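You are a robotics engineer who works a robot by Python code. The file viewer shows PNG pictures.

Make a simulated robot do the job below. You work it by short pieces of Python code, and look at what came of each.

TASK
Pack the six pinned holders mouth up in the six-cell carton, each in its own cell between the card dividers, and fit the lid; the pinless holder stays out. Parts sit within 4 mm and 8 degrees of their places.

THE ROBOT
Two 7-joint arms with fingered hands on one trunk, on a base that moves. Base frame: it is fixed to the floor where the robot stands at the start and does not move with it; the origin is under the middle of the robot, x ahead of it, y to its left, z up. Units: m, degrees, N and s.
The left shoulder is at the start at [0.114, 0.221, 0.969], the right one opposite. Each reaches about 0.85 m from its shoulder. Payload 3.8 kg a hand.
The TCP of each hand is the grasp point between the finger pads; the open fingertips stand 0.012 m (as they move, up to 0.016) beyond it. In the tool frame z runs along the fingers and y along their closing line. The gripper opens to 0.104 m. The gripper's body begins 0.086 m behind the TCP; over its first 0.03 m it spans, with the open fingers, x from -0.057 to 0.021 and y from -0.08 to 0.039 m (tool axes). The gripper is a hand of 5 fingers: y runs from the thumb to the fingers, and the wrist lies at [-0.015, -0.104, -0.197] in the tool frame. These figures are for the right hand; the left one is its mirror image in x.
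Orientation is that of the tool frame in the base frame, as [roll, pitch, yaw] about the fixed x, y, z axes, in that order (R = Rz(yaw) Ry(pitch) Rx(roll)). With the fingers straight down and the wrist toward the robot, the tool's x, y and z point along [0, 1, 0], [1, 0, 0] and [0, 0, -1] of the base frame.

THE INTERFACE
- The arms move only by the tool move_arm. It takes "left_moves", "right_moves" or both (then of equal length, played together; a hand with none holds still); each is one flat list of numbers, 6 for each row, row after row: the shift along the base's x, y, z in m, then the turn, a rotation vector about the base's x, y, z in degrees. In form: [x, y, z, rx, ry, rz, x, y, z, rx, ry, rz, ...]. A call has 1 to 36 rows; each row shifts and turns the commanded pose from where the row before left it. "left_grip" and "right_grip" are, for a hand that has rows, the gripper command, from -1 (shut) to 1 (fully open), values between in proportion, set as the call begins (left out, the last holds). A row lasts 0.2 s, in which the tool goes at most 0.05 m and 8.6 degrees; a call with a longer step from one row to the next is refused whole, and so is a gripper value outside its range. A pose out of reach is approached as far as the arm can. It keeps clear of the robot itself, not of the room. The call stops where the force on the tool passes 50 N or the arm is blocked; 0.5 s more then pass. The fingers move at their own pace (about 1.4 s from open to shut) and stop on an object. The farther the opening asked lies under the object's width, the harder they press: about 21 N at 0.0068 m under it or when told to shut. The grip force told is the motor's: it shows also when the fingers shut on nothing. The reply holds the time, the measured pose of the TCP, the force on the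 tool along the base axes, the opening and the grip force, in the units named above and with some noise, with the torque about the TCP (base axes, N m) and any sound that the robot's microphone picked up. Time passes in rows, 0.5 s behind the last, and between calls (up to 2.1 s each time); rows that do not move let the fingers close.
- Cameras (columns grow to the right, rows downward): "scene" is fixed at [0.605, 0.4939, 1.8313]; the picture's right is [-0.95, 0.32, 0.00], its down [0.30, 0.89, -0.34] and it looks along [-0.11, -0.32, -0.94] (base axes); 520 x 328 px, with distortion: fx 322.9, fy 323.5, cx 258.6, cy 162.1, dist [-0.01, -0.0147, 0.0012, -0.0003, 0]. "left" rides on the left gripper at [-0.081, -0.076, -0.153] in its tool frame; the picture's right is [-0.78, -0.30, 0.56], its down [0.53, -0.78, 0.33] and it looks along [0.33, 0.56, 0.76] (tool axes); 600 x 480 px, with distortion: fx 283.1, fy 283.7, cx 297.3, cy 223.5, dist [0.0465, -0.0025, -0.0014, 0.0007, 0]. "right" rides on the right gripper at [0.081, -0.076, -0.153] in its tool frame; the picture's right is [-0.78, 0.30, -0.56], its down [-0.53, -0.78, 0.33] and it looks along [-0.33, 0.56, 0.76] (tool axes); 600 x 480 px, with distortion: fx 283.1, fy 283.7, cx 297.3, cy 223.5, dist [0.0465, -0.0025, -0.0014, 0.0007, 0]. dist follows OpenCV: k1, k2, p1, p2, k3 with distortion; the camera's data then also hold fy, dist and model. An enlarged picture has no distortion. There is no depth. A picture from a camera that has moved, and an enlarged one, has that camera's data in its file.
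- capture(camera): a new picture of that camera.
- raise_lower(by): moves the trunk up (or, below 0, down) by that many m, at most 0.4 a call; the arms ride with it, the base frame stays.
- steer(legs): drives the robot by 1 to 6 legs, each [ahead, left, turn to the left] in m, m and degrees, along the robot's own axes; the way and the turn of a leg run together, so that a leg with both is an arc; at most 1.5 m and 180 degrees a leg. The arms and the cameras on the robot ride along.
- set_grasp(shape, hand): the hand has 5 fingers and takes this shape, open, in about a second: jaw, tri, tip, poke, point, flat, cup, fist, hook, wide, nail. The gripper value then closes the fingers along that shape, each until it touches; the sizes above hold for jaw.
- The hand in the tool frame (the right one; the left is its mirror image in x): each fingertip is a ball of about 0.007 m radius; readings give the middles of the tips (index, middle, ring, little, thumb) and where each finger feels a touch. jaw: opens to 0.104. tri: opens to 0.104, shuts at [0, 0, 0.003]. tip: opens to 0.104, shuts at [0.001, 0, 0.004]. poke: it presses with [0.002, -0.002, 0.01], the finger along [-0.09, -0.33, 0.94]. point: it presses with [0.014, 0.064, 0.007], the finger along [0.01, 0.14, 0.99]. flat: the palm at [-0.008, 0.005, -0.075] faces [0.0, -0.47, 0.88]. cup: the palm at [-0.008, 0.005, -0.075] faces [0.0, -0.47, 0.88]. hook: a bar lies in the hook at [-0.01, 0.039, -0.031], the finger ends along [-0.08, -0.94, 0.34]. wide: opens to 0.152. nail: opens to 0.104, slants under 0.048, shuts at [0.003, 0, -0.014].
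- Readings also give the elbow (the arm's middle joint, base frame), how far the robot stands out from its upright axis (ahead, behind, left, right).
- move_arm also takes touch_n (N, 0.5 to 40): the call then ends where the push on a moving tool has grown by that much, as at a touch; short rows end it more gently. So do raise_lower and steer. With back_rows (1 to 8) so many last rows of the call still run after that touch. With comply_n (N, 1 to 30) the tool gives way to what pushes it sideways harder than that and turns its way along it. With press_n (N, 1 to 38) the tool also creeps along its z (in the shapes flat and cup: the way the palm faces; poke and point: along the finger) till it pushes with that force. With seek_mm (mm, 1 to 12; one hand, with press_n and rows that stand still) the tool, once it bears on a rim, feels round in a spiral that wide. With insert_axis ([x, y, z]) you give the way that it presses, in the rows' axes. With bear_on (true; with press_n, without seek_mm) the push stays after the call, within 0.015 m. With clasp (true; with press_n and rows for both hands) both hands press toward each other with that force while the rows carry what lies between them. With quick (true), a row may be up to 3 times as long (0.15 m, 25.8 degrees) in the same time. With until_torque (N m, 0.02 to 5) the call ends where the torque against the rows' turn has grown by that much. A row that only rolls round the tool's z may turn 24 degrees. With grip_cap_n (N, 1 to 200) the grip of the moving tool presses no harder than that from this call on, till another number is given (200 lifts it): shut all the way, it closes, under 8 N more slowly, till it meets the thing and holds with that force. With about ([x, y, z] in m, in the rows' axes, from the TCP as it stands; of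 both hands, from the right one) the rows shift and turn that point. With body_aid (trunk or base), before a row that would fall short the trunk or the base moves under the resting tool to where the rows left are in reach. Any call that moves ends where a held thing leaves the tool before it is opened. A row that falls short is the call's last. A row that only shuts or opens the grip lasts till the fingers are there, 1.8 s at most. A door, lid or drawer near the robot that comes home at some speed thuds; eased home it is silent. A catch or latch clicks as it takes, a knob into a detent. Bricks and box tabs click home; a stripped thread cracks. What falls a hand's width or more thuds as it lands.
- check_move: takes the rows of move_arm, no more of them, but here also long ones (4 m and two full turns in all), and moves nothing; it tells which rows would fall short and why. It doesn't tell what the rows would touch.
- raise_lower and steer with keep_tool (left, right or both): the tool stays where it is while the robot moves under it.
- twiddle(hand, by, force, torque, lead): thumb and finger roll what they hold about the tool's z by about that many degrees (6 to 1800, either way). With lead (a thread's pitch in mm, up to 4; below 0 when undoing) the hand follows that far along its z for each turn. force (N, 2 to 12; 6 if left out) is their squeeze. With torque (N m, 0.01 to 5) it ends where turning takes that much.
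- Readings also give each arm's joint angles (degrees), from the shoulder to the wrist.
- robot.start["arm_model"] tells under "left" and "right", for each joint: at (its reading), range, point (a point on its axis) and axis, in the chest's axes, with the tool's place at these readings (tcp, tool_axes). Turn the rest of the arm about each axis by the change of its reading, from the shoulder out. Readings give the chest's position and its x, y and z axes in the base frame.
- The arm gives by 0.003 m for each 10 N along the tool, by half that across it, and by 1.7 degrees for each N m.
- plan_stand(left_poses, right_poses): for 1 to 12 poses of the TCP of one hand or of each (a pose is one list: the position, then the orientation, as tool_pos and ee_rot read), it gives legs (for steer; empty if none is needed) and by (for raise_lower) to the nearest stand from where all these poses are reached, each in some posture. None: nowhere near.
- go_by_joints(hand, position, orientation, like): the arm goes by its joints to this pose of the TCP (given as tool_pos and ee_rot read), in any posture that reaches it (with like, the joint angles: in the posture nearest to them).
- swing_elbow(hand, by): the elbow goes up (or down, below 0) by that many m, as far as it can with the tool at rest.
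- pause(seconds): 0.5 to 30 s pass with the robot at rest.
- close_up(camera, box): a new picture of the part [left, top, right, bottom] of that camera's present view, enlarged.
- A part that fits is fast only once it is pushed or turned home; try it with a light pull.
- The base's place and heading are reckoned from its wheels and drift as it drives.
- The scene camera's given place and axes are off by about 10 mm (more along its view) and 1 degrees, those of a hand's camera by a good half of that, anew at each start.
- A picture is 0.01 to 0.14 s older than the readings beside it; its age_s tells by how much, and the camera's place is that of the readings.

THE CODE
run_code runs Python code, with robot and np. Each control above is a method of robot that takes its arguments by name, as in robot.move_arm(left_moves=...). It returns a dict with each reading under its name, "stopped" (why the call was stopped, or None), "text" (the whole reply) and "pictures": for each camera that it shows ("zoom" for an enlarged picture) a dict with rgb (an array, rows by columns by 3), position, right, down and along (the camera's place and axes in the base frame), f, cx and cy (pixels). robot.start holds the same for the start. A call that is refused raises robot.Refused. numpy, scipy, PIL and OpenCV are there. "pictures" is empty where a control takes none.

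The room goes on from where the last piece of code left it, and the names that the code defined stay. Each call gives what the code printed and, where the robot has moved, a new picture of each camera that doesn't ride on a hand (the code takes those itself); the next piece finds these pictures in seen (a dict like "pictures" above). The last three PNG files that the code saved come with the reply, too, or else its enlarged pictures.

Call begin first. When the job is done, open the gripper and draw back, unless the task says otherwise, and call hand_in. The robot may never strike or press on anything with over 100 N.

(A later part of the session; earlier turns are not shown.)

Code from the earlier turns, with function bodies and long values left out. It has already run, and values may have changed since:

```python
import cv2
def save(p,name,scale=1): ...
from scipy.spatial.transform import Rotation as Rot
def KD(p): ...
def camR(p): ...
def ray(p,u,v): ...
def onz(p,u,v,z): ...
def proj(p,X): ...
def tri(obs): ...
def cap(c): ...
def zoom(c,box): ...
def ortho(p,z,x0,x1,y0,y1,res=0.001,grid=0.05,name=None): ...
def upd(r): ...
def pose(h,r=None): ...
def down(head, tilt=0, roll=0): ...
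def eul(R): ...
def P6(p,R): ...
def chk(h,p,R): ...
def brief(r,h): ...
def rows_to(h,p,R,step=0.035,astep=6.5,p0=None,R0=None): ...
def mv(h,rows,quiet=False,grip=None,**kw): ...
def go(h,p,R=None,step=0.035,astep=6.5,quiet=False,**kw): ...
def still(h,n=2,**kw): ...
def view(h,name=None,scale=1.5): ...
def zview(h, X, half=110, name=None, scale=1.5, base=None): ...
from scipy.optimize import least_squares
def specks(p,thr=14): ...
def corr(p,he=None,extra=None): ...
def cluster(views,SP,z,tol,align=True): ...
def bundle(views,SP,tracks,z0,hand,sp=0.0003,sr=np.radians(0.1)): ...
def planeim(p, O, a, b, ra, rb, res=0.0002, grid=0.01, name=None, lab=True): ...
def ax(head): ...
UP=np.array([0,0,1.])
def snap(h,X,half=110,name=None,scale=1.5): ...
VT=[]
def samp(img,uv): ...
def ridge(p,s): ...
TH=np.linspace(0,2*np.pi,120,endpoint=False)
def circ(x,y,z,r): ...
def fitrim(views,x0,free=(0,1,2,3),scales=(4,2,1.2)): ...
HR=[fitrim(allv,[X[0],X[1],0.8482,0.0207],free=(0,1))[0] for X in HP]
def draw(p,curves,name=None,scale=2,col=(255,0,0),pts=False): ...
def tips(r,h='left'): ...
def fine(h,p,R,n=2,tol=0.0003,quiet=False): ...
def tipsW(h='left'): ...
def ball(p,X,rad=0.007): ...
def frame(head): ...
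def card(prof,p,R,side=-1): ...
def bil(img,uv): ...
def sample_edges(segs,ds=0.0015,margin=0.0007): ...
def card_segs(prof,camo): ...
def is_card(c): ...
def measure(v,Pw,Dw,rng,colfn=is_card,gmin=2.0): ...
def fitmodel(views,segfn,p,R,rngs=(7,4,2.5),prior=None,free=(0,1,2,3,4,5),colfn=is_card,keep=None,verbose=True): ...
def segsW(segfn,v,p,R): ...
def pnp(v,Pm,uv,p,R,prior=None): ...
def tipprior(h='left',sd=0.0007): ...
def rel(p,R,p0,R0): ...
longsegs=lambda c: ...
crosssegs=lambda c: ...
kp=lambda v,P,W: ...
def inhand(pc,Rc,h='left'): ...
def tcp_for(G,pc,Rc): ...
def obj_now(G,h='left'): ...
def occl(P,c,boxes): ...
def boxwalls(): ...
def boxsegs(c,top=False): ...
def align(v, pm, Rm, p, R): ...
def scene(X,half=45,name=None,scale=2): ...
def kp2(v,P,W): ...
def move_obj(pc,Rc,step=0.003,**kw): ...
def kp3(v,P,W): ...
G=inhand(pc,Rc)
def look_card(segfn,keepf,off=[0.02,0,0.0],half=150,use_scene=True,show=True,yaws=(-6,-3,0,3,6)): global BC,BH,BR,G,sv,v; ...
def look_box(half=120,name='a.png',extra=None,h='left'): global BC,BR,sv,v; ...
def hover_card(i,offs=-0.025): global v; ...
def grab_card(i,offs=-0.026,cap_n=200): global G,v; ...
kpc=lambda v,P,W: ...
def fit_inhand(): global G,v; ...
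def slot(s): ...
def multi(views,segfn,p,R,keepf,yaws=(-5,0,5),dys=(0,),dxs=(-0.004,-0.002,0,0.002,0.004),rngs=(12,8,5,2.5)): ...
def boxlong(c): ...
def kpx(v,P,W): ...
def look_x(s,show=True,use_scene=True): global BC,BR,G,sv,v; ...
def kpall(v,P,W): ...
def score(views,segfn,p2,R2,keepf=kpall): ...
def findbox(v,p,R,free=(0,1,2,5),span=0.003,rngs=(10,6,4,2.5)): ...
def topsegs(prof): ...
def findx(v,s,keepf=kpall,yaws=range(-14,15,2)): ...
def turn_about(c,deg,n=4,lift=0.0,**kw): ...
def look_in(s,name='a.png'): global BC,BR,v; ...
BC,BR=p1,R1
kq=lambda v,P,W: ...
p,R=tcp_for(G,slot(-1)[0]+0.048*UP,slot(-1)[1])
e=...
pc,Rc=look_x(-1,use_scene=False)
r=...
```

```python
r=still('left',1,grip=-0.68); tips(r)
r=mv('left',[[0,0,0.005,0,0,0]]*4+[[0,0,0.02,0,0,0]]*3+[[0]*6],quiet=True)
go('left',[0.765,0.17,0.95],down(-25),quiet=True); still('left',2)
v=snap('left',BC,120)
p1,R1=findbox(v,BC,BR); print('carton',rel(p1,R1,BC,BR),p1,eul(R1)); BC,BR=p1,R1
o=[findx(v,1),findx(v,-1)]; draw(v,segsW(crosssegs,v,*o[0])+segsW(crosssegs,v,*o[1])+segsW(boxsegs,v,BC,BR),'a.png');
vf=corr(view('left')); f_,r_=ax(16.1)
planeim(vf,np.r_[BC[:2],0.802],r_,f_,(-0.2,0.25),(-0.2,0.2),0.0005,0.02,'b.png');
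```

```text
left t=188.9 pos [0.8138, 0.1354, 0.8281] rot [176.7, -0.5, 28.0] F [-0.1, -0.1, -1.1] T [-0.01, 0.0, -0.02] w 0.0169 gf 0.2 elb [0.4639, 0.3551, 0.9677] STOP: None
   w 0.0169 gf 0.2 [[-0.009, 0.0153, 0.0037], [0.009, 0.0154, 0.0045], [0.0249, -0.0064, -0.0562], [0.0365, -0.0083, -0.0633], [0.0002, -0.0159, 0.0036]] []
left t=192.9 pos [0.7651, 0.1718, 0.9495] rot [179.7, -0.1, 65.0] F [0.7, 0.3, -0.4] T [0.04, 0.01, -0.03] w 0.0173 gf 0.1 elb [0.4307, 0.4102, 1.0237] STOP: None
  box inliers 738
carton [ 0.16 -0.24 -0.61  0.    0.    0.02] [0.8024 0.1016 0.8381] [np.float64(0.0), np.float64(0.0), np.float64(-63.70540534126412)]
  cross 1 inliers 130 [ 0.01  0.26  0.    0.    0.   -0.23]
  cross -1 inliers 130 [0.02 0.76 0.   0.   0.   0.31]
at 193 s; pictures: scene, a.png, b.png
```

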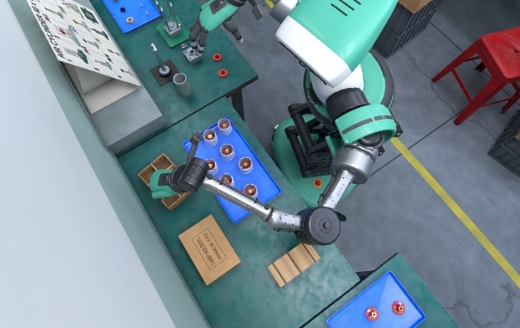

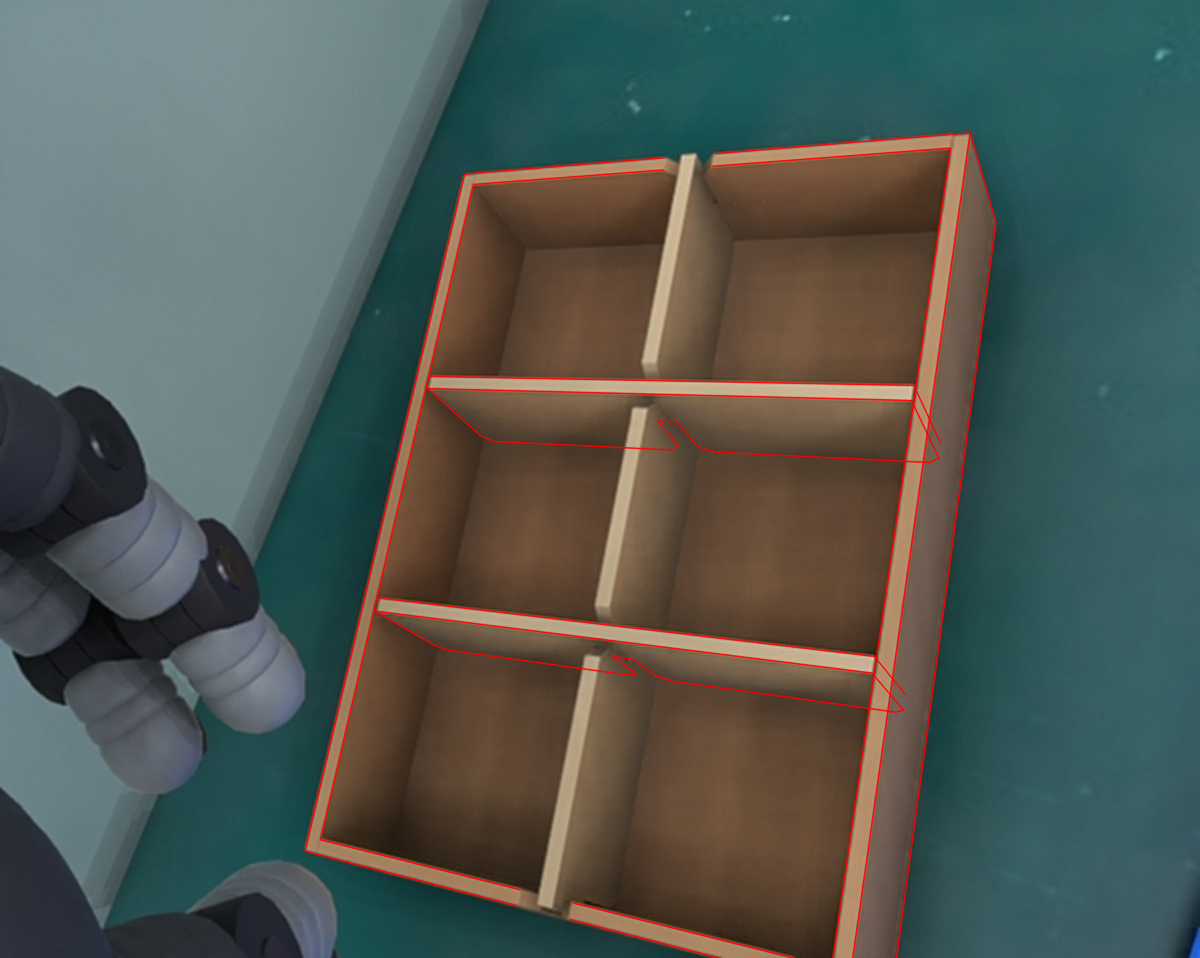

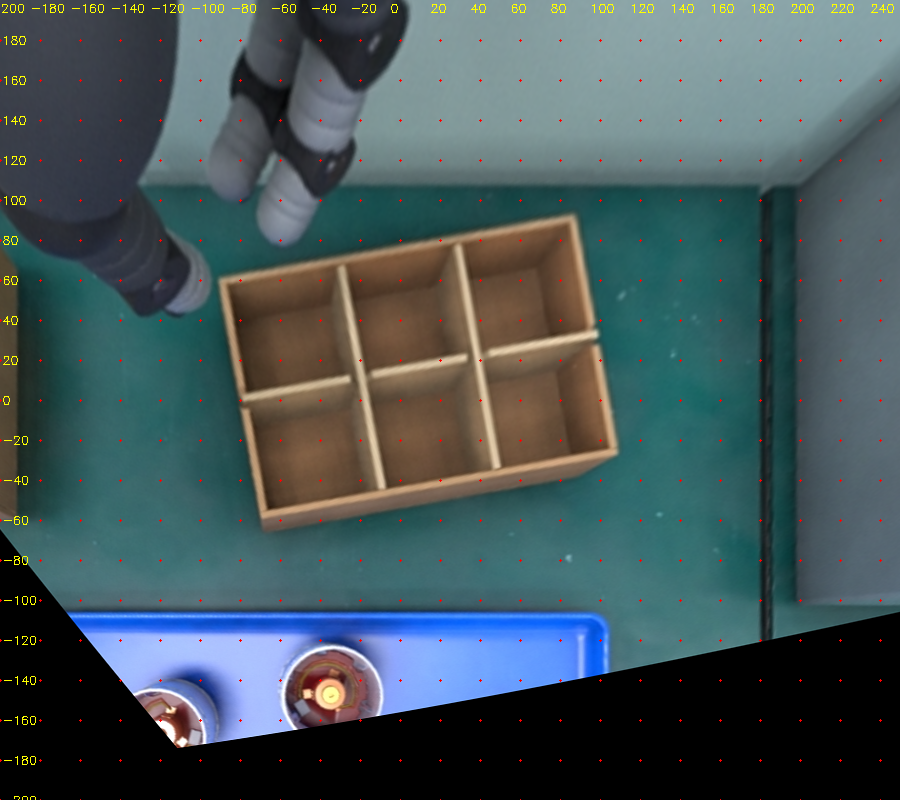

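```python
r=upd(robot.raise_lower(by=0.16,keep_tool='left')); brief(r,'left'); print(r['chest position'])
r=upd(robot.set_grasp(shape='tip',hand='left'))
r=still('left',1,grip=0.12); tips(r)
# ring model
v3=VT[3][2]
def ring_score(v,im,p,R,z,rad,half=False,mask=None):
    c=R.inv().apply(v['position']-p); P=np.c_[rad*np.cos(TH),rad*np.sin(TH),np.full(len(TH),z)]
    if half: P=P[(np.cos(TH)*c[0]+np.sin(TH)*c[1])>0.25*np.hypot(c[0],c[1])+rad]
    return np.nansum(np.clip(samp(im,proj(v,p+R.apply(P))),-10,30))/len(TH)
I3=Rot.identity(); im=ridge(v3,1.0)
for k in (3,4,5):
    x,_=fitrim([v3],HR[k],free=(0,1,3),scales=(2,1)); print(x)
    for zs in (np.arange(-0.009,-0.003,0.0002),np.arange(-0.047,-0.037,0.0002)):
        b=max([(ring_score(v3,im,x[:3],I3,z,rad,True),z,rad) for z in zs for rad in np.arange(0.0195,0.023,0.0001)]); print('   ',np.round(b,4))
HH=26.3-45
def cell(i,j): return BC+BR.apply([i*0.0522,j*0.026,0])
for k in (0,1,3,4,5,6): print(k,chk('left',HR[k][:3],down(HH)),chk('left',HR[k][:3]+0.07*UP,down(HH)))
print(chk('left',cell(1,1)+0.01*UP,down(HH)),chk('left',cell(1,1)+0.08*UP,down(HH)))
```

```text
left t=196.0 pos [0.7657, 0.1708, 0.9486] rot [179.9, -0.1, 65.0] F [-0.2, -0.3, -0.4] T [0.0, -0.02, 0.0] w 0.0173 gf 0.1 elb [0.3858, 0.3877, 1.1531] STOP: None
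[0.1051, -0.0009, 1.1868]
left t=198.4 pos [0.7649, 0.1717, 0.949] rot [179.9, -0.1, 65.0] F [-0.3, -0.1, 0.5] T [-0.01, -0.01, 0.0] w 0.0577 gf 0.0 elb [0.3858, 0.3877, 1.1531] STOP: None
   w 0.0577 gf 0.0 [[-0.0001, 0.0364, 0.0039], [0.0094, -0.0036, -0.0469], [0.0246, -0.007, -0.0551], [0.0362, -0.008, -0.0617], [-0.0007, -0.0372, 0.0028]] []
[0.6523 0.0995 0.8482 0.0206]
    [ 8.1324 -0.0074  0.0216]
    [11.4272 -0.0414  0.0216]
[0.5837 0.0661 0.8482 0.0208]
    [ 9.4745 -0.0032  0.0195]
    [11.1884 -0.0404  0.0223]
[ 0.6241 -0.0039  0.8482  0.0206]
    [ 7.0748 -0.0072  0.0217]
    [11.3788 -0.0396  0.0225]
0 every row is in reach every row is in reach
1 every row is in reach every row is in reach
3 every row is in reach every row is in reach
4 every row is in reach every row is in reach
5 every row is in reach every row is in reach
6 every row is in reach every row is in reach
left hand would fall short: row 1 (row 1: the arm is stretched; short by 0.017 m and 1.0 degrees; the last pose is in reach with the trunk moved by -0.15 m; with body_aid the robot looks for a place from which the rows are in reach) every row is in reach
at 198 s; pictures: scene
```

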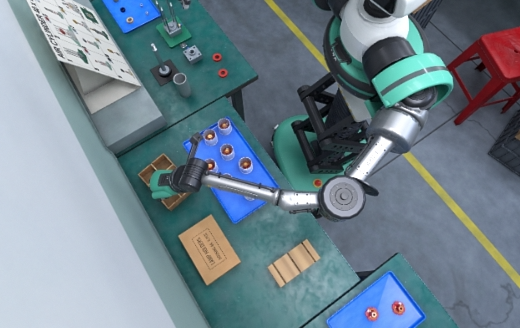

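```python
r=upd(robot.raise_lower(by=-0.085,keep_tool='left')); brief(r,'left'); print(r['chest position'])
for k in (0,1,4,6): print(k,chk('left',HR[k][:3],down(HH)),'|',chk('left',HR[k][:3]+0.065*UP,down(HH)))
print(chk('left',cell(1,1)+0.005*UP,down(HH)),chk('left',cell(1,1)+0.08*UP,down(HH)))
k=3
go('left',HR[k][:3]+0.08*UP,down(HH),quiet=True); go('left',HR[k][:3]+0.03*UP,down(HH),step=0.015,quiet=True); still('left',2)
v=snap('left',HR[k][:3]-0.015*UP,70)
x,_=fitrim([v],HR[k],free=(0,1,3)); print(x,HR[k])
draw(v,[circ(*x),circ(x[0],x[1],x[2]-0.0445,0.022),circ(x[0],x[1],x[2]-0.0412,0.022)],'a.png',pts=True);
c=v['position']-x[:3]; a=np.array([-c[1],c[0],0]); a/=np.linalg.norm(a)
planeim(v,x[:3],a,UP,(-0.03,0.03),(-0.06,0.01),0.00008,0.005,'b.png');
```

```text
left t=200.4 pos [0.7651, 0.1715, 0.951] rot [179.8, -0.1, 65.0] F [1.1, -0.1, -1.3] T [0.01, -0.03, -0.04] w 0.0583 gf 0.0 elb [0.3997, 0.4041, 1.0907] STOP: None
[0.1347, 0.0007, 1.0983]
0 every row is in reach | every row is in reach
1 every row is in reach | every row is in reach
4 every row is in reach | every row is in reach
6 every row is in reach | every row is in reach
every row is in reach every row is in reach
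left t=204.1 pos [0.6538, 0.0991, 0.8792] rot [-179.9, 0.1, 71.3] F [0.9, 0.6, -0.1] T [0.07, 0.0, -0.02] w 0.0583 gf 0.1 elb [0.3845, 0.4242, 1.0712] STOP: None
[0.6548 0.0992 0.8482 0.0206] [0.6527 0.0997 0.8482 0.0207]
at 204 s; pictures: scene, a.png, b.png
```

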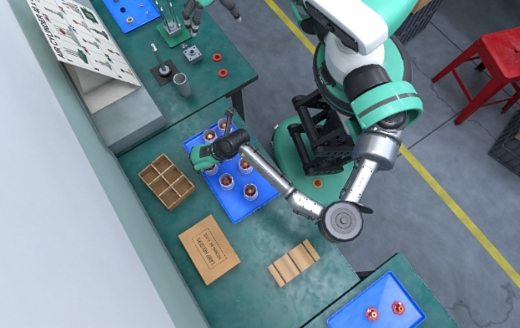

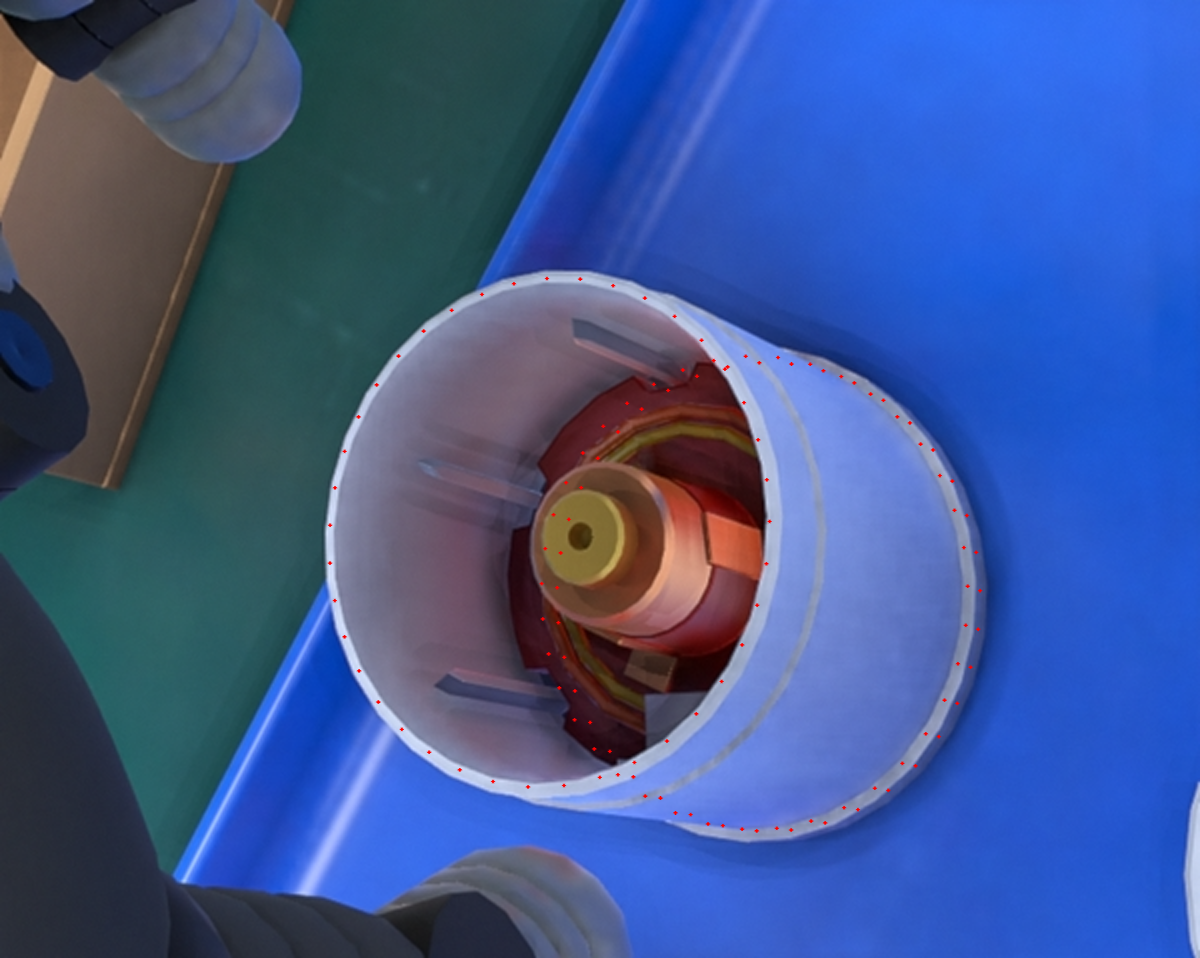

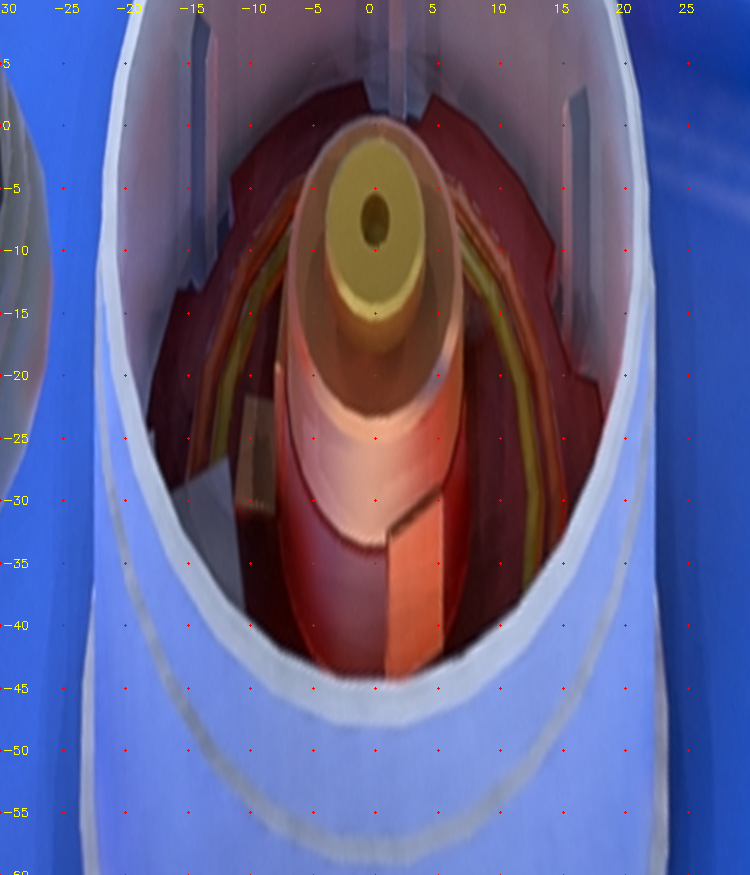

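```python
HD=dict(ro=0.0212,ri=0.0200,rb=0.022,zs=-0.0077,rf=0.0231,zf=-0.0412,zb=-0.0445,zp=-0.0077,rp=0.0039)
def arc(r,z,a0,a1,n=None):
    n=n or max(2,int(abs(a1-a0)*r/0.002)); t=np.linspace(a0,a1,n+1); P=np.c_[r*np.cos(t),r*np.sin(t),np.full(n+1,z)]
    return list(zip(P[:-1],P[1:]))
def holdersegs(c,parts='oisfbl'):
    a=np.arctan2(c[1],c[0]); d=np.hypot(c[0],c[1]); S=[]; h=np.arccos(min(0.99,HD['rb']/d))
    if 'o' in parts: S+=arc(HD['ro'],0,0,2*np.pi)
    if 'i' in parts: S+=arc(HD['ri'],0,0,2*np.pi)
    if 's' in parts: S+=arc(HD['rb'],HD['zs'],a-h,a+h)
    if 'f' in parts: S+=arc(HD['rf'],HD['zf'],a-h-0.15,a+h+0.15)
    if 'b' in parts: S+=arc(HD['rf'],HD['zb'],a-h+0.5,a+h-0.5)
    if 'l' in parts:
        for s in (-1,1):
            x,y=HD['rb']*np.cos(a+s*h),HD['rb']*np.sin(a+s*h); S.append(([x,y,HD['zs']-0.001],[x,y,-0.036]))
    return S
ph=x[:3].copy()
def fitpar(v,p,R,part,keys,rng=4):
    for it in range(3):
        P,D=sample_edges(holdersegs(R.inv().apply(v['position']-p),part)); q,n,ok=measure(v,p+R.apply(P),R.apply(D),rng if it==0 else 2.5,None)
        k0=np.array([HD[k] for k in keys])
        def f(d):
            P2=P.copy(); rr=np.hypot(P[:,0],P[:,1]); P2[:,:2]*=((rr+d[0]*1e-3)/rr)[:,None]
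            if len(d)>1: P2[:,2]+=d[1]*1e-3
            return ((proj(v,p+R.apply(P2))-q)*n).sum(1)[ok]
        s=least_squares(f,np.zeros(len(keys)),loss='cauchy')
        for k_,a_ in zip(keys,k0+s.x*1e-3): HD[k_]=float(a_)
    print(part,{k_:round(HD[k_]*1e3,2) for k_ in keys},np.median(abs(s.fun)).round(2))
ph,_=fitmodel([v],lambda c:holdersegs(c,'oi'),ph,I3,rngs=(3,2),free=(0,1),colfn=None)
fitpar(v,ph,I3,'o',['ro']); fitpar(v,ph,I3,'i',['ri']); fitpar(v,ph,I3,'l',['rb']); fitpar(v,ph,I3,'s',['rb','zs']); fitpar(v,ph,I3,'f',['rf','zf'])
draw(v,segsW(holdersegs,v,ph,I3),'a.png',scale=3); print(ph)
```

```text
fit n [119] med px 0.93 sd [0.02 0.02]
o {'ro': 21.33} 0.85
i {'ri': 20.24} 1.13
l {'rb': 21.96} 1.16
s {'rb': 21.87, 'zs': -7.7} 0.93
f {'rf': 22.79, 'zf': -43.17} 0.56
[0.6544 0.0992 0.8482]
at 204 s; pictures: a.png
```

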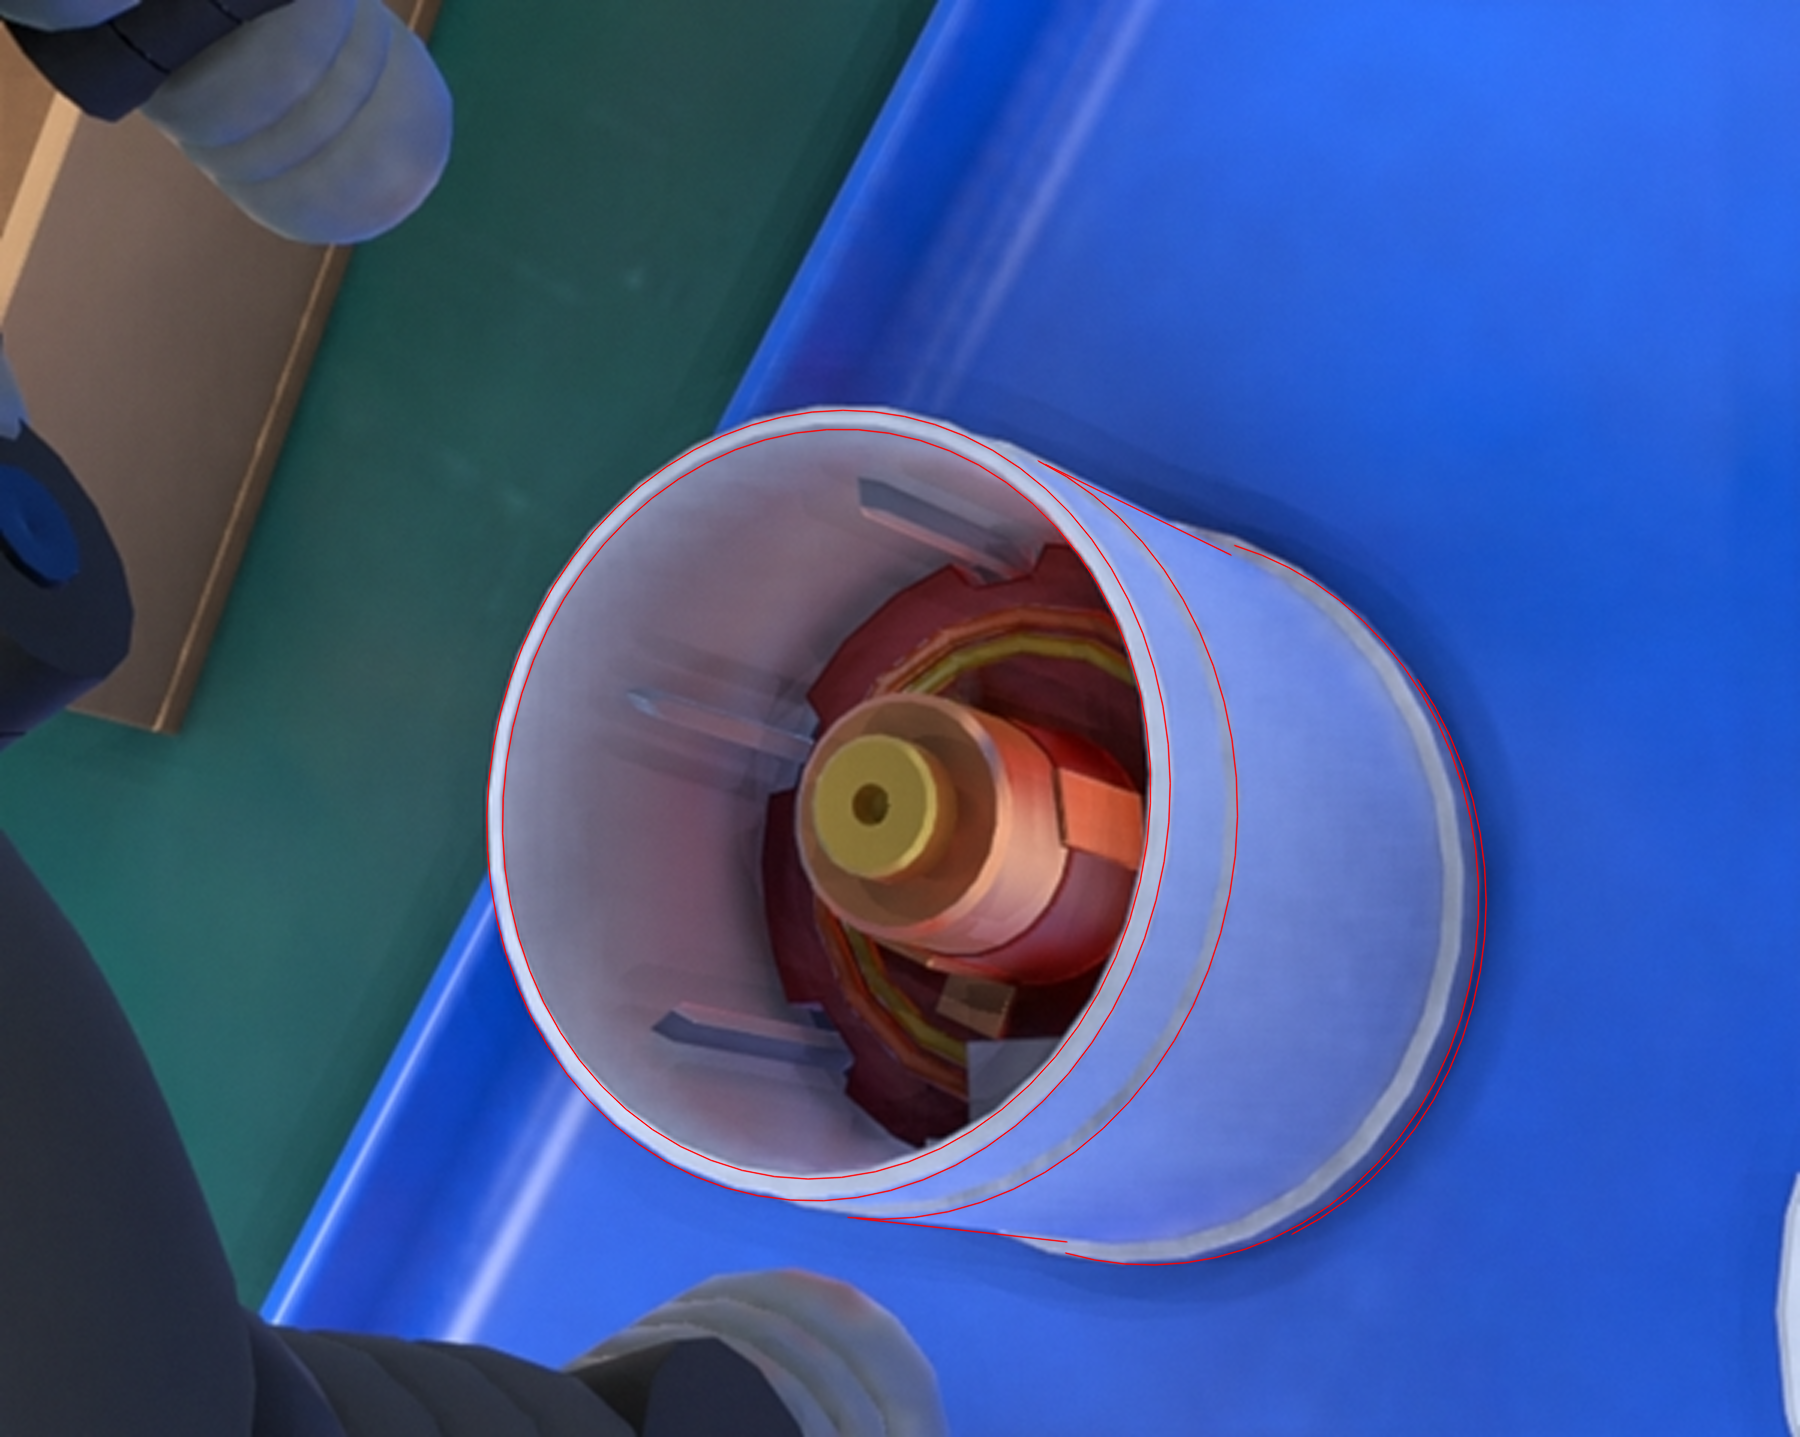

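```python
_measure0=measure
def measure(v,Pw,Dw,rng,colfn=is_card,gmin=2.0):
    if not isinstance(colfn,str): return _measure0(v,Pw,Dw,rng,colfn,gmin)
    if '_g' not in v: v['_g']=cv2.GaussianBlur(v['rgb'][...,1].astype('f4'),(0,0),0.8)
    uv=proj(v,Pw); t=proj(v,Pw+Dw*1e-4)-uv; t/=np.linalg.norm(t,axis=1)[:,None]+1e-12; n=np.c_[-t[:,1],t[:,0]]
    H,W=v['rgb'].shape[:2]; s=np.arange(-rng-3,rng+3.01,0.5)
    prof=sum(bil(v['_g'],uv[:,None]+n[:,None]*s[None,:,None]+k*t[:,None]) for k in (-1.5,0,1.5))/3
    g=-(prof[:,2:]-prof[:,:-2]); s2=s[1:-1]
    loc=np.zeros_like(g,bool); loc[:,1:-1]=(g[:,1:-1]>=g[:,:-2])&(g[:,1:-1]>g[:,2:])
    sc=np.where(loc&(abs(s2)<=rng)[None]&(g>2.5),np.sqrt(abs(g))*np.exp(-(s2/(1.0*rng))**2)[None],0)
    k=np.clip(sc.argmax(1),3,len(s2)-4); i=np.arange(len(k))
    den=g[i,k-1]-2*g[i,k]+g[i,k+1]; off=s2[k]+0.25*(g[i,k-1]-g[i,k+1])/np.where(abs(den)>1e-6,den,-1e9)
    ok=(sc.max(1)>0)&(uv[:,0]>4)&(uv[:,0]<W-5)&(uv[:,1]>4)&(uv[:,1]<H-5)
    return uv+n*off[:,None],n,ok
def holdersegs(c,parts='oifl'):
    a=np.arctan2(c[1],c[0]); d=np.hypot(c[0],c[1]); S=[]; h=np.arccos(min(0.99,HD['rb']/d))
    if 'o' in parts: S+=arc(HD['ro'],0,0,2*np.pi)
    if 'i' in parts: S+=arc(HD['ri'],0,2*np.pi,0)
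    if 'f' in parts: S+=arc(HD['rf'],HD['zf'],a-h-0.15,a+h+0.15)
    if 'b' in parts: S+=arc(HD['rf'],HD['zb'],0,2*np.pi)
    if 'l' in parts:
        for s in (-1,1):
            x,y=HD['rb']*np.cos(a+s*h),HD['rb']*np.sin(a+s*h); e=([x,y,HD['zs']-0.002],[x,y,-0.03]); S.append(e if s<0 else e[::-1])
    return S
def fitpar(v,p,R,part,keys,rng=5):
    for it in range(3):
        P,D=sample_edges(holdersegs(R.inv().apply(v['position']-p),part)); q,n,ok=measure(v,p+R.apply(P),R.apply(D),rng if it==0 else 2.5,'pol')
        k0=np.array([HD[k] for k in keys])
        def f(d):
            P2=P.copy(); rr=np.hypot(P[:,0],P[:,1]); P2[:,:2]*=((rr+d[0]*1e-3)/rr)[:,None]
            if len(d)>1: P2[:,2]+=d[1]*1e-3
            return ((proj(v,p+R.apply(P2))-q)*n).sum(1)[ok]
        s=least_squares(f,np.zeros(len(keys)),loss='cauchy')
        for k_,a_ in zip(keys,k0+s.x*1e-3): HD[k_]=float(a_)
    print(part,{k_:round(HD[k_]*1e3,2) for k_ in keys},np.median(abs(s.fun)).round(2),ok.sum(),len(ok))
HD.update(ro=0.0212,ri=0.0200,rb=0.022,rf=0.0231,zf=-0.0405)
for it in range(2):
    ph,_=fitmodel([v],lambda c:holdersegs(c,'oi'),ph,I3,rngs=(6,3),free=(0,1),colfn='pol')
    fitpar(v,ph,I3,'o',['ro']); fitpar(v,ph,I3,'i',['ri']); fitpar(v,ph,I3,'l',['rb']); fitpar(v,ph,I3,'f',['rf','zf'])
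p1,R1=fitmodel([v],holdersegs,ph,I3,rngs=(6,3),free=(0,1,2,3,4),colfn='pol'); print(rel(p1,R1,ph,I3))
for k in (3,4,5):
    p1,R1=fitmodel([v3],holdersegs,HR[k][:3],I3,rngs=(6,3),free=(0,1,2,3,4),colfn='pol'); print(rel(p1,R1,HR[k][:3],I3))
draw(v,segsW(holdersegs,v,ph,I3),'a.png',scale=2); print(ph)
```

```text
fit n [128] med px 1.11 sd [0.02 0.03]
o {'ro': 21.37} 0.29 67 67
i {'ri': 20.26} 1.01 63 63
l {'rb': 21.88} 0.29 24 24
f {'rf': 22.92, 'zf': -39.85} 0.21 34 34
  fit n [130] med px 0.47 sd [0.01 0.01]
o {'ro': 21.39} 0.44 66 67
i {'ri': 20.27} 0.45 63 63
l {'rb': 21.9} 0.31 24 24
f {'rf': 22.95, 'zf': -40.08} 0.19 34 34
  fit n [188] med px 0.34 sd [0.03 0.02 0.07 0.04 0.04]
[ 0.01  0.01 -0.02  0.06  0.06  0.  ]
  fit n [191] med px 0.20 sd [0.15 0.03 0.17 0.08 0.09]
[-0.37 -0.1   0.21  0.02  0.21 -0.  ]
  fit n [190] med px 0.14 sd [0.09 0.02 0.15 0.07 0.08]
[-0.22  0.    0.15  0.09  0.18  0.  ]
  fit n [130] med px 0.10 sd [0.2  0.06 0.27 0.08 0.1 ]
[-0.32 -0.09  0.1   0.14  0.13 -0.  ]
[0.6546 0.0991 0.8482]
at 204 s; pictures: a.png
```

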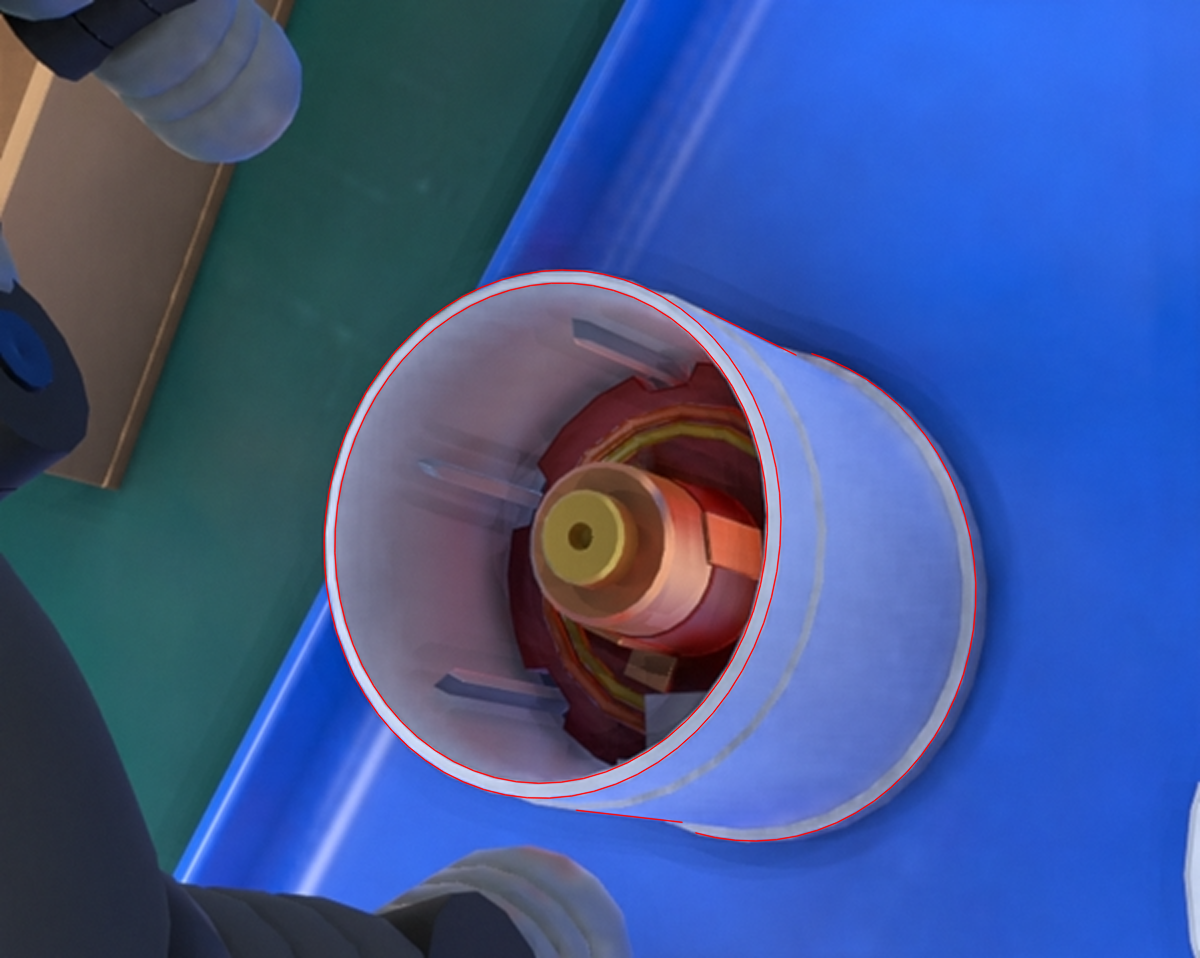

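```python
HD['zb']=-0.0432
def fit_holder(v,p,R,free=(0,1,2,3,4),span=0.002,keep=None):
    out=[]
    for dx,dy in [(0,0),(span,0),(-span,0),(0,span),(0,-span)]:
        p1,R1=fitmodel([v],lambda c:holdersegs(c,'oi'),p+R.apply([dx,dy,0]),R,rngs=(14,7),free=(0,1),colfn='pol',verbose=False,keep=keep)
        p1,R1=fitmodel([v],holdersegs,p1,R1,rngs=(12,7,4,2.5),free=free,colfn='pol',verbose=False,keep=keep)
        P,D=sample_edges(holdersegs(R1.inv().apply(v['position']-p1))); W=p1+R1.apply(P); q,n,ok=measure(v,W,R1.apply(D),2.5,'pol')
        good=ok&(np.linalg.norm(q-proj(v,W),axis=1)<1.0)
        out.append((good.sum(),p1,R1,good[P[:,2]<-0.035].sum()))
    b=max(out,key=lambda a:a[0]); print('  holder inliers',b[0],'flange',b[3]); return b[1],b[2]
def pick(ph,depth=0.005,force=8):
    global G,v
    f_,r_=ax(HH); tg=ph-0.0008*f_+(0.0035-depth)*UP
    p0,R0=pose('left')
    r=mv('left',rows_to('left',np.r_[tg[:2],tg[2]+0.016],down(HH),0.008)+[[0,0,-0.004,0,0,0]]*4+[[0]*6],touch_n=3,quiet=True)
    if r['stopped']: return None
    fine('left',tg,down(HH),n=1,tol=0.0008)
    r=still('left',1,grip=-0.07,grip_cap_n=force,quiet=True)
    r=still('left',4,grip=-0.5,grip_cap_n=force,quiet=True); tips(r)
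    G=inhand(ph,I3)
    r=mv('left',[[0,0,0.003,0,0,0]]*3+[[0,0,0.01,0,0,0]]*5+[[0,0,0.004,0,0,0]]+[[0]*6]*2); tips(r)
    pc,Rc=obj_now(G); v=snap('left',pc-0.015*UP,80)
    p1,R1=fit_holder(v,pc,Rc); print('holder shift in hand',rel(p1,R1,pc,Rc),'rim above TCP',(p1-pose('left')[0]).round(4)); G=inhand(p1,R1)
    draw(v,segsW(holdersegs,v,p1,R1),'a.png')
    return p1,R1
o=pick(ph)
```

```text
left t=206.8 pos [0.6516, 0.0987, 0.8481] rot [-179.9, 0.1, 71.3] F [0.8, -0.3, 0.7] T [0.0, 0.01, 0.0] w 0.0583 gf 0.1 elb [0.3802, 0.4263, 1.0567] STOP: None
   w 0.0385 gf 8.1 [[0.0006, 0.0258, 0.0038], [0.0092, -0.0027, -0.056], [0.0258, -0.0064, -0.0636], [0.036, -0.008, -0.0691], [-0.0003, -0.0267, 0.0027]] ['left_touch: [[0.0001, 0.021, 0.0038], -, -, -, [0.0003, -0.0209, 0.0026]]']
left t=211.4 pos [0.6517, 0.1001, 0.9111] rot [-179.9, 0.1, 71.3] F [-0.7, 0.5, 0.4] T [0.01, 0.0, 0.0] w 0.0385 gf 8.0 elb [0.382, 0.4256, 1.0794] STOP: None
   w 0.0385 gf 8.0 [[0.0006, 0.0258, 0.0038], [0.0091, -0.0027, -0.0592], [0.025, -0.0041, -0.0642], [0.0372, -0.005, -0.0706], [-0.0003, -0.0267, 0.0027]] ['left_touch: [[-0.0003, 0.0211, 0.0048], -, -, -, [0.0002, -0.0211, 0.0027]]']
  holder inliers 106 flange 15
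holder shift in hand [-0.93  0.24 -0.33 -0.18  1.43  0.  ] rim above TCP [0.0021 0.0008 0.0001]
at 211 s; pictures: scene, a.png
```

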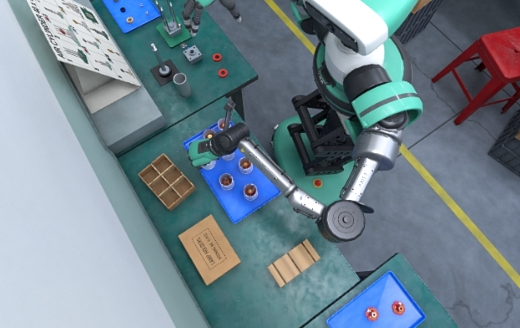

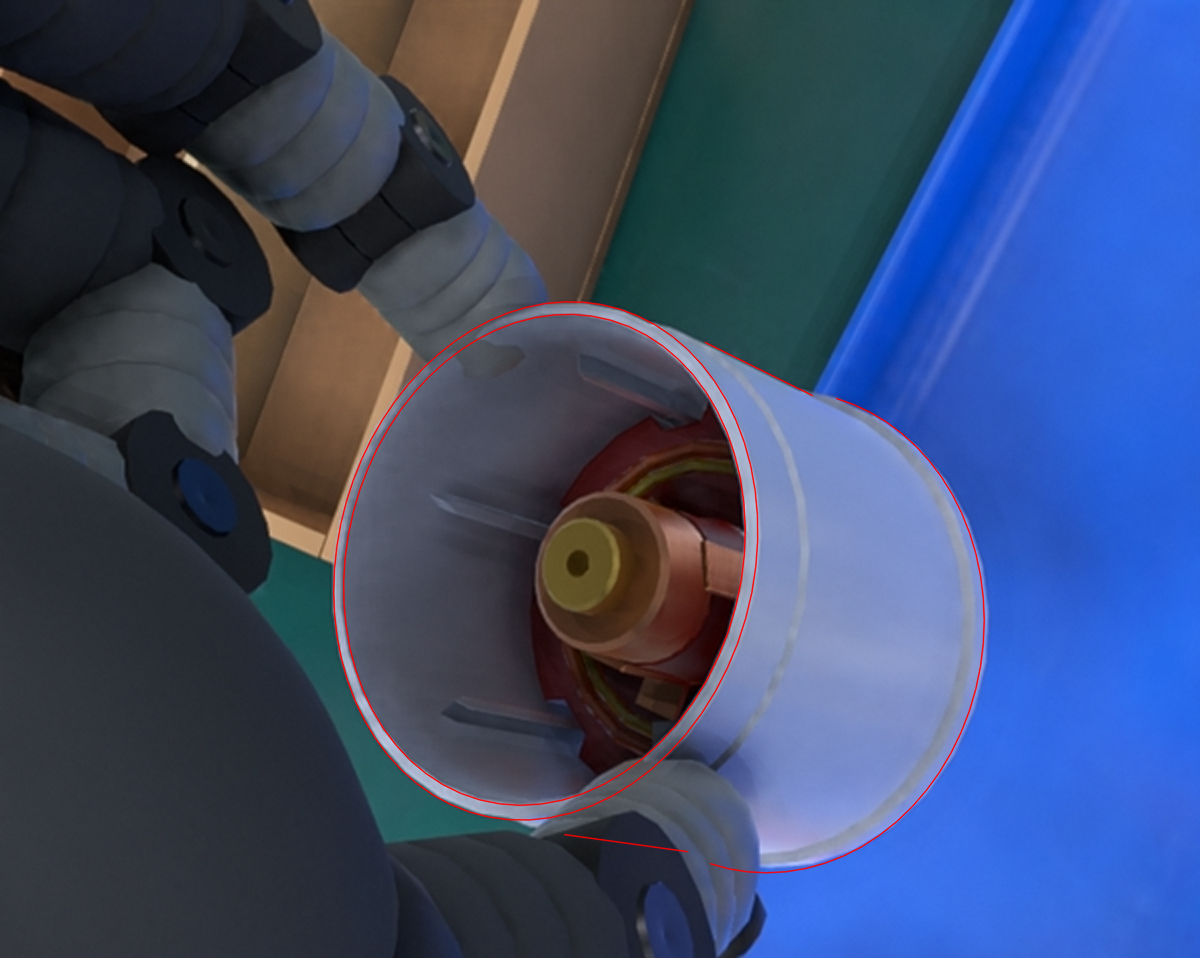

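```python
def holdersegs(c,parts='oifl'):
    a=np.arctan2(c[1],c[0]); d=np.hypot(c[0],c[1]); S=[]; h=np.arccos(min(0.99,HD['rb']/d))
    if 'o' in parts: S+=arc(HD['ro'],0,0,2*np.pi)
    if 'i' in parts: S+=arc(HD['ri'],0,2*np.pi,0)
    if 'f' in parts: S+=arc(HD['rf'],HD['zb'] if MODE['held'] else HD['zf'],a-h+0.05,a+h-0.05)
    if 'b' in parts: S+=arc(HD['rf'],HD['zb'],0,2*np.pi)
    if 'l' in parts:
        for s in (-1,1):
            x,y=HD['rb']*np.cos(a+s*h),HD['rb']*np.sin(a+s*h); e=([x,y,HD['zs']-0.002],[x,y,-0.03]); S.append(e if s<0 else e[::-1])
    return S
MODE={'held':True}
p1,R1=fit_holder(v,*obj_now(G)); print(rel(p1,R1,obj_now(G)[0],I3)); G=inhand(p1,R1)
def foot(p,R): return p+R.apply([0,0,HD['zb']])
def upright(R):
    z=R.apply([0,0,1]); a=np.cross(z,UP); return Rot.from_rotvec(a)*R
def gridsegs(c):
    return boxsegs(c)
def look_h(i,j,show=True,half=125):
    global G,v,v2,BC,BR
    MODE['held']=True
    pc,Rc=obj_now(G)
    v=corr(zview('left',BC,200)); v2=snap('left',pc-0.02*UP,85)
    v2['_g']=cv2.GaussianBlur(v2['rgb'][...,2].astype('f4'),(0,0),0.8)
    p1,R1=findbox(v,BC,BR,span=0.002); print('  carton',rel(p1,R1,BC,BR),p1); BC,BR=p1,R1
    pa,Ra=fit_holder(v2,pc,Rc); G=inhand(pa,Ra)
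    e=BR.inv().apply(foot(pa,Ra)-cell(i,j))*1e3; tl=np.degrees(BR.inv().apply(Ra.apply([0,0,1]))[:2])
    print('  foot vs cell mm',e.round(2),'tilt',tl.round(1),'shift in hand',((pa-pc)*1e3).round(1))
    if show:
        c=cell(i,j); sq=c+BR.apply(np.array([[-1,-1,0],[1,-1,0],[1,1,0],[-1,1,0],[-1,-1,0]])*0.0245)
        draw(v,segsW(boxsegs,v,BC,BR),'b.png',1.5); draw(v2,segsW(holdersegs,v2,pa,Ra)+[sq],'a.png')
    return e,tl
def holder_to(i,j,h,step=0.02,lev=True,**kw):
    pc,Rc=obj_now(G); Ru=upright(Rc) if lev else Rc
    p,R=tcp_for(G,cell(i,j)+h*UP-Ru.apply([0,0,HD['zb']]),Ru)
    return mv('left',rows_to('left',p,R,step,3)+[[0]*6],**kw)
holder_to(1,1,0.028,step=0.025)
r=holder_to(1,1,0.008,step=0.005,lev=False,touch_n=2.5); tips(r)
e,tl=look_h(1,1)
```

```text
holder inliers 146 flange 30
[ 0.51  0.27 -0.71  0.29  0.16 -0.  ]
left t=213.9 pos [0.8471, 0.0623, 0.9109] rot [179.8, 0.2, 71.3] F [0.5, 0.4, -0.5] T [-0.01, 0.0, 0.01] w 0.0384 gf 7.7 elb [0.4668, 0.2671, 1.0783] STOP: None
left t=215.4 pos [0.8463, 0.0661, 0.89] rot [179.8, 0.2, 71.3] F [1.1, 0.4, -0.5] T [0.0, -0.02, -0.01] w 0.0384 gf 7.4 elb [0.4635, 0.2755, 1.0746] STOP: None
   w 0.0384 gf 7.4 [[0.0006, 0.0258, 0.0038], [0.0091, -0.0027, -0.0592], [0.025, -0.0041, -0.0642], [0.0372, -0.005, -0.0706], [-0.0003, -0.0267, 0.0027]] ['left_touch: [[0.0009, 0.0202, 0.0045], -, -, -, [0.0003, -0.0209, 0.003]]']
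  box inliers 468
  carton [ 1.21  0.48 -0.82  0.    0.   -0.09] [0.8034 0.1007 0.8373]
  holder inliers 151 flange 30
  foot vs cell mm [-2.96 -1.85  8.83] tilt [ 0.2 -0. ] shift in hand [-2.1 -0.1 -0.1]
at 215 s; pictures: scene, b.png, a.png
```

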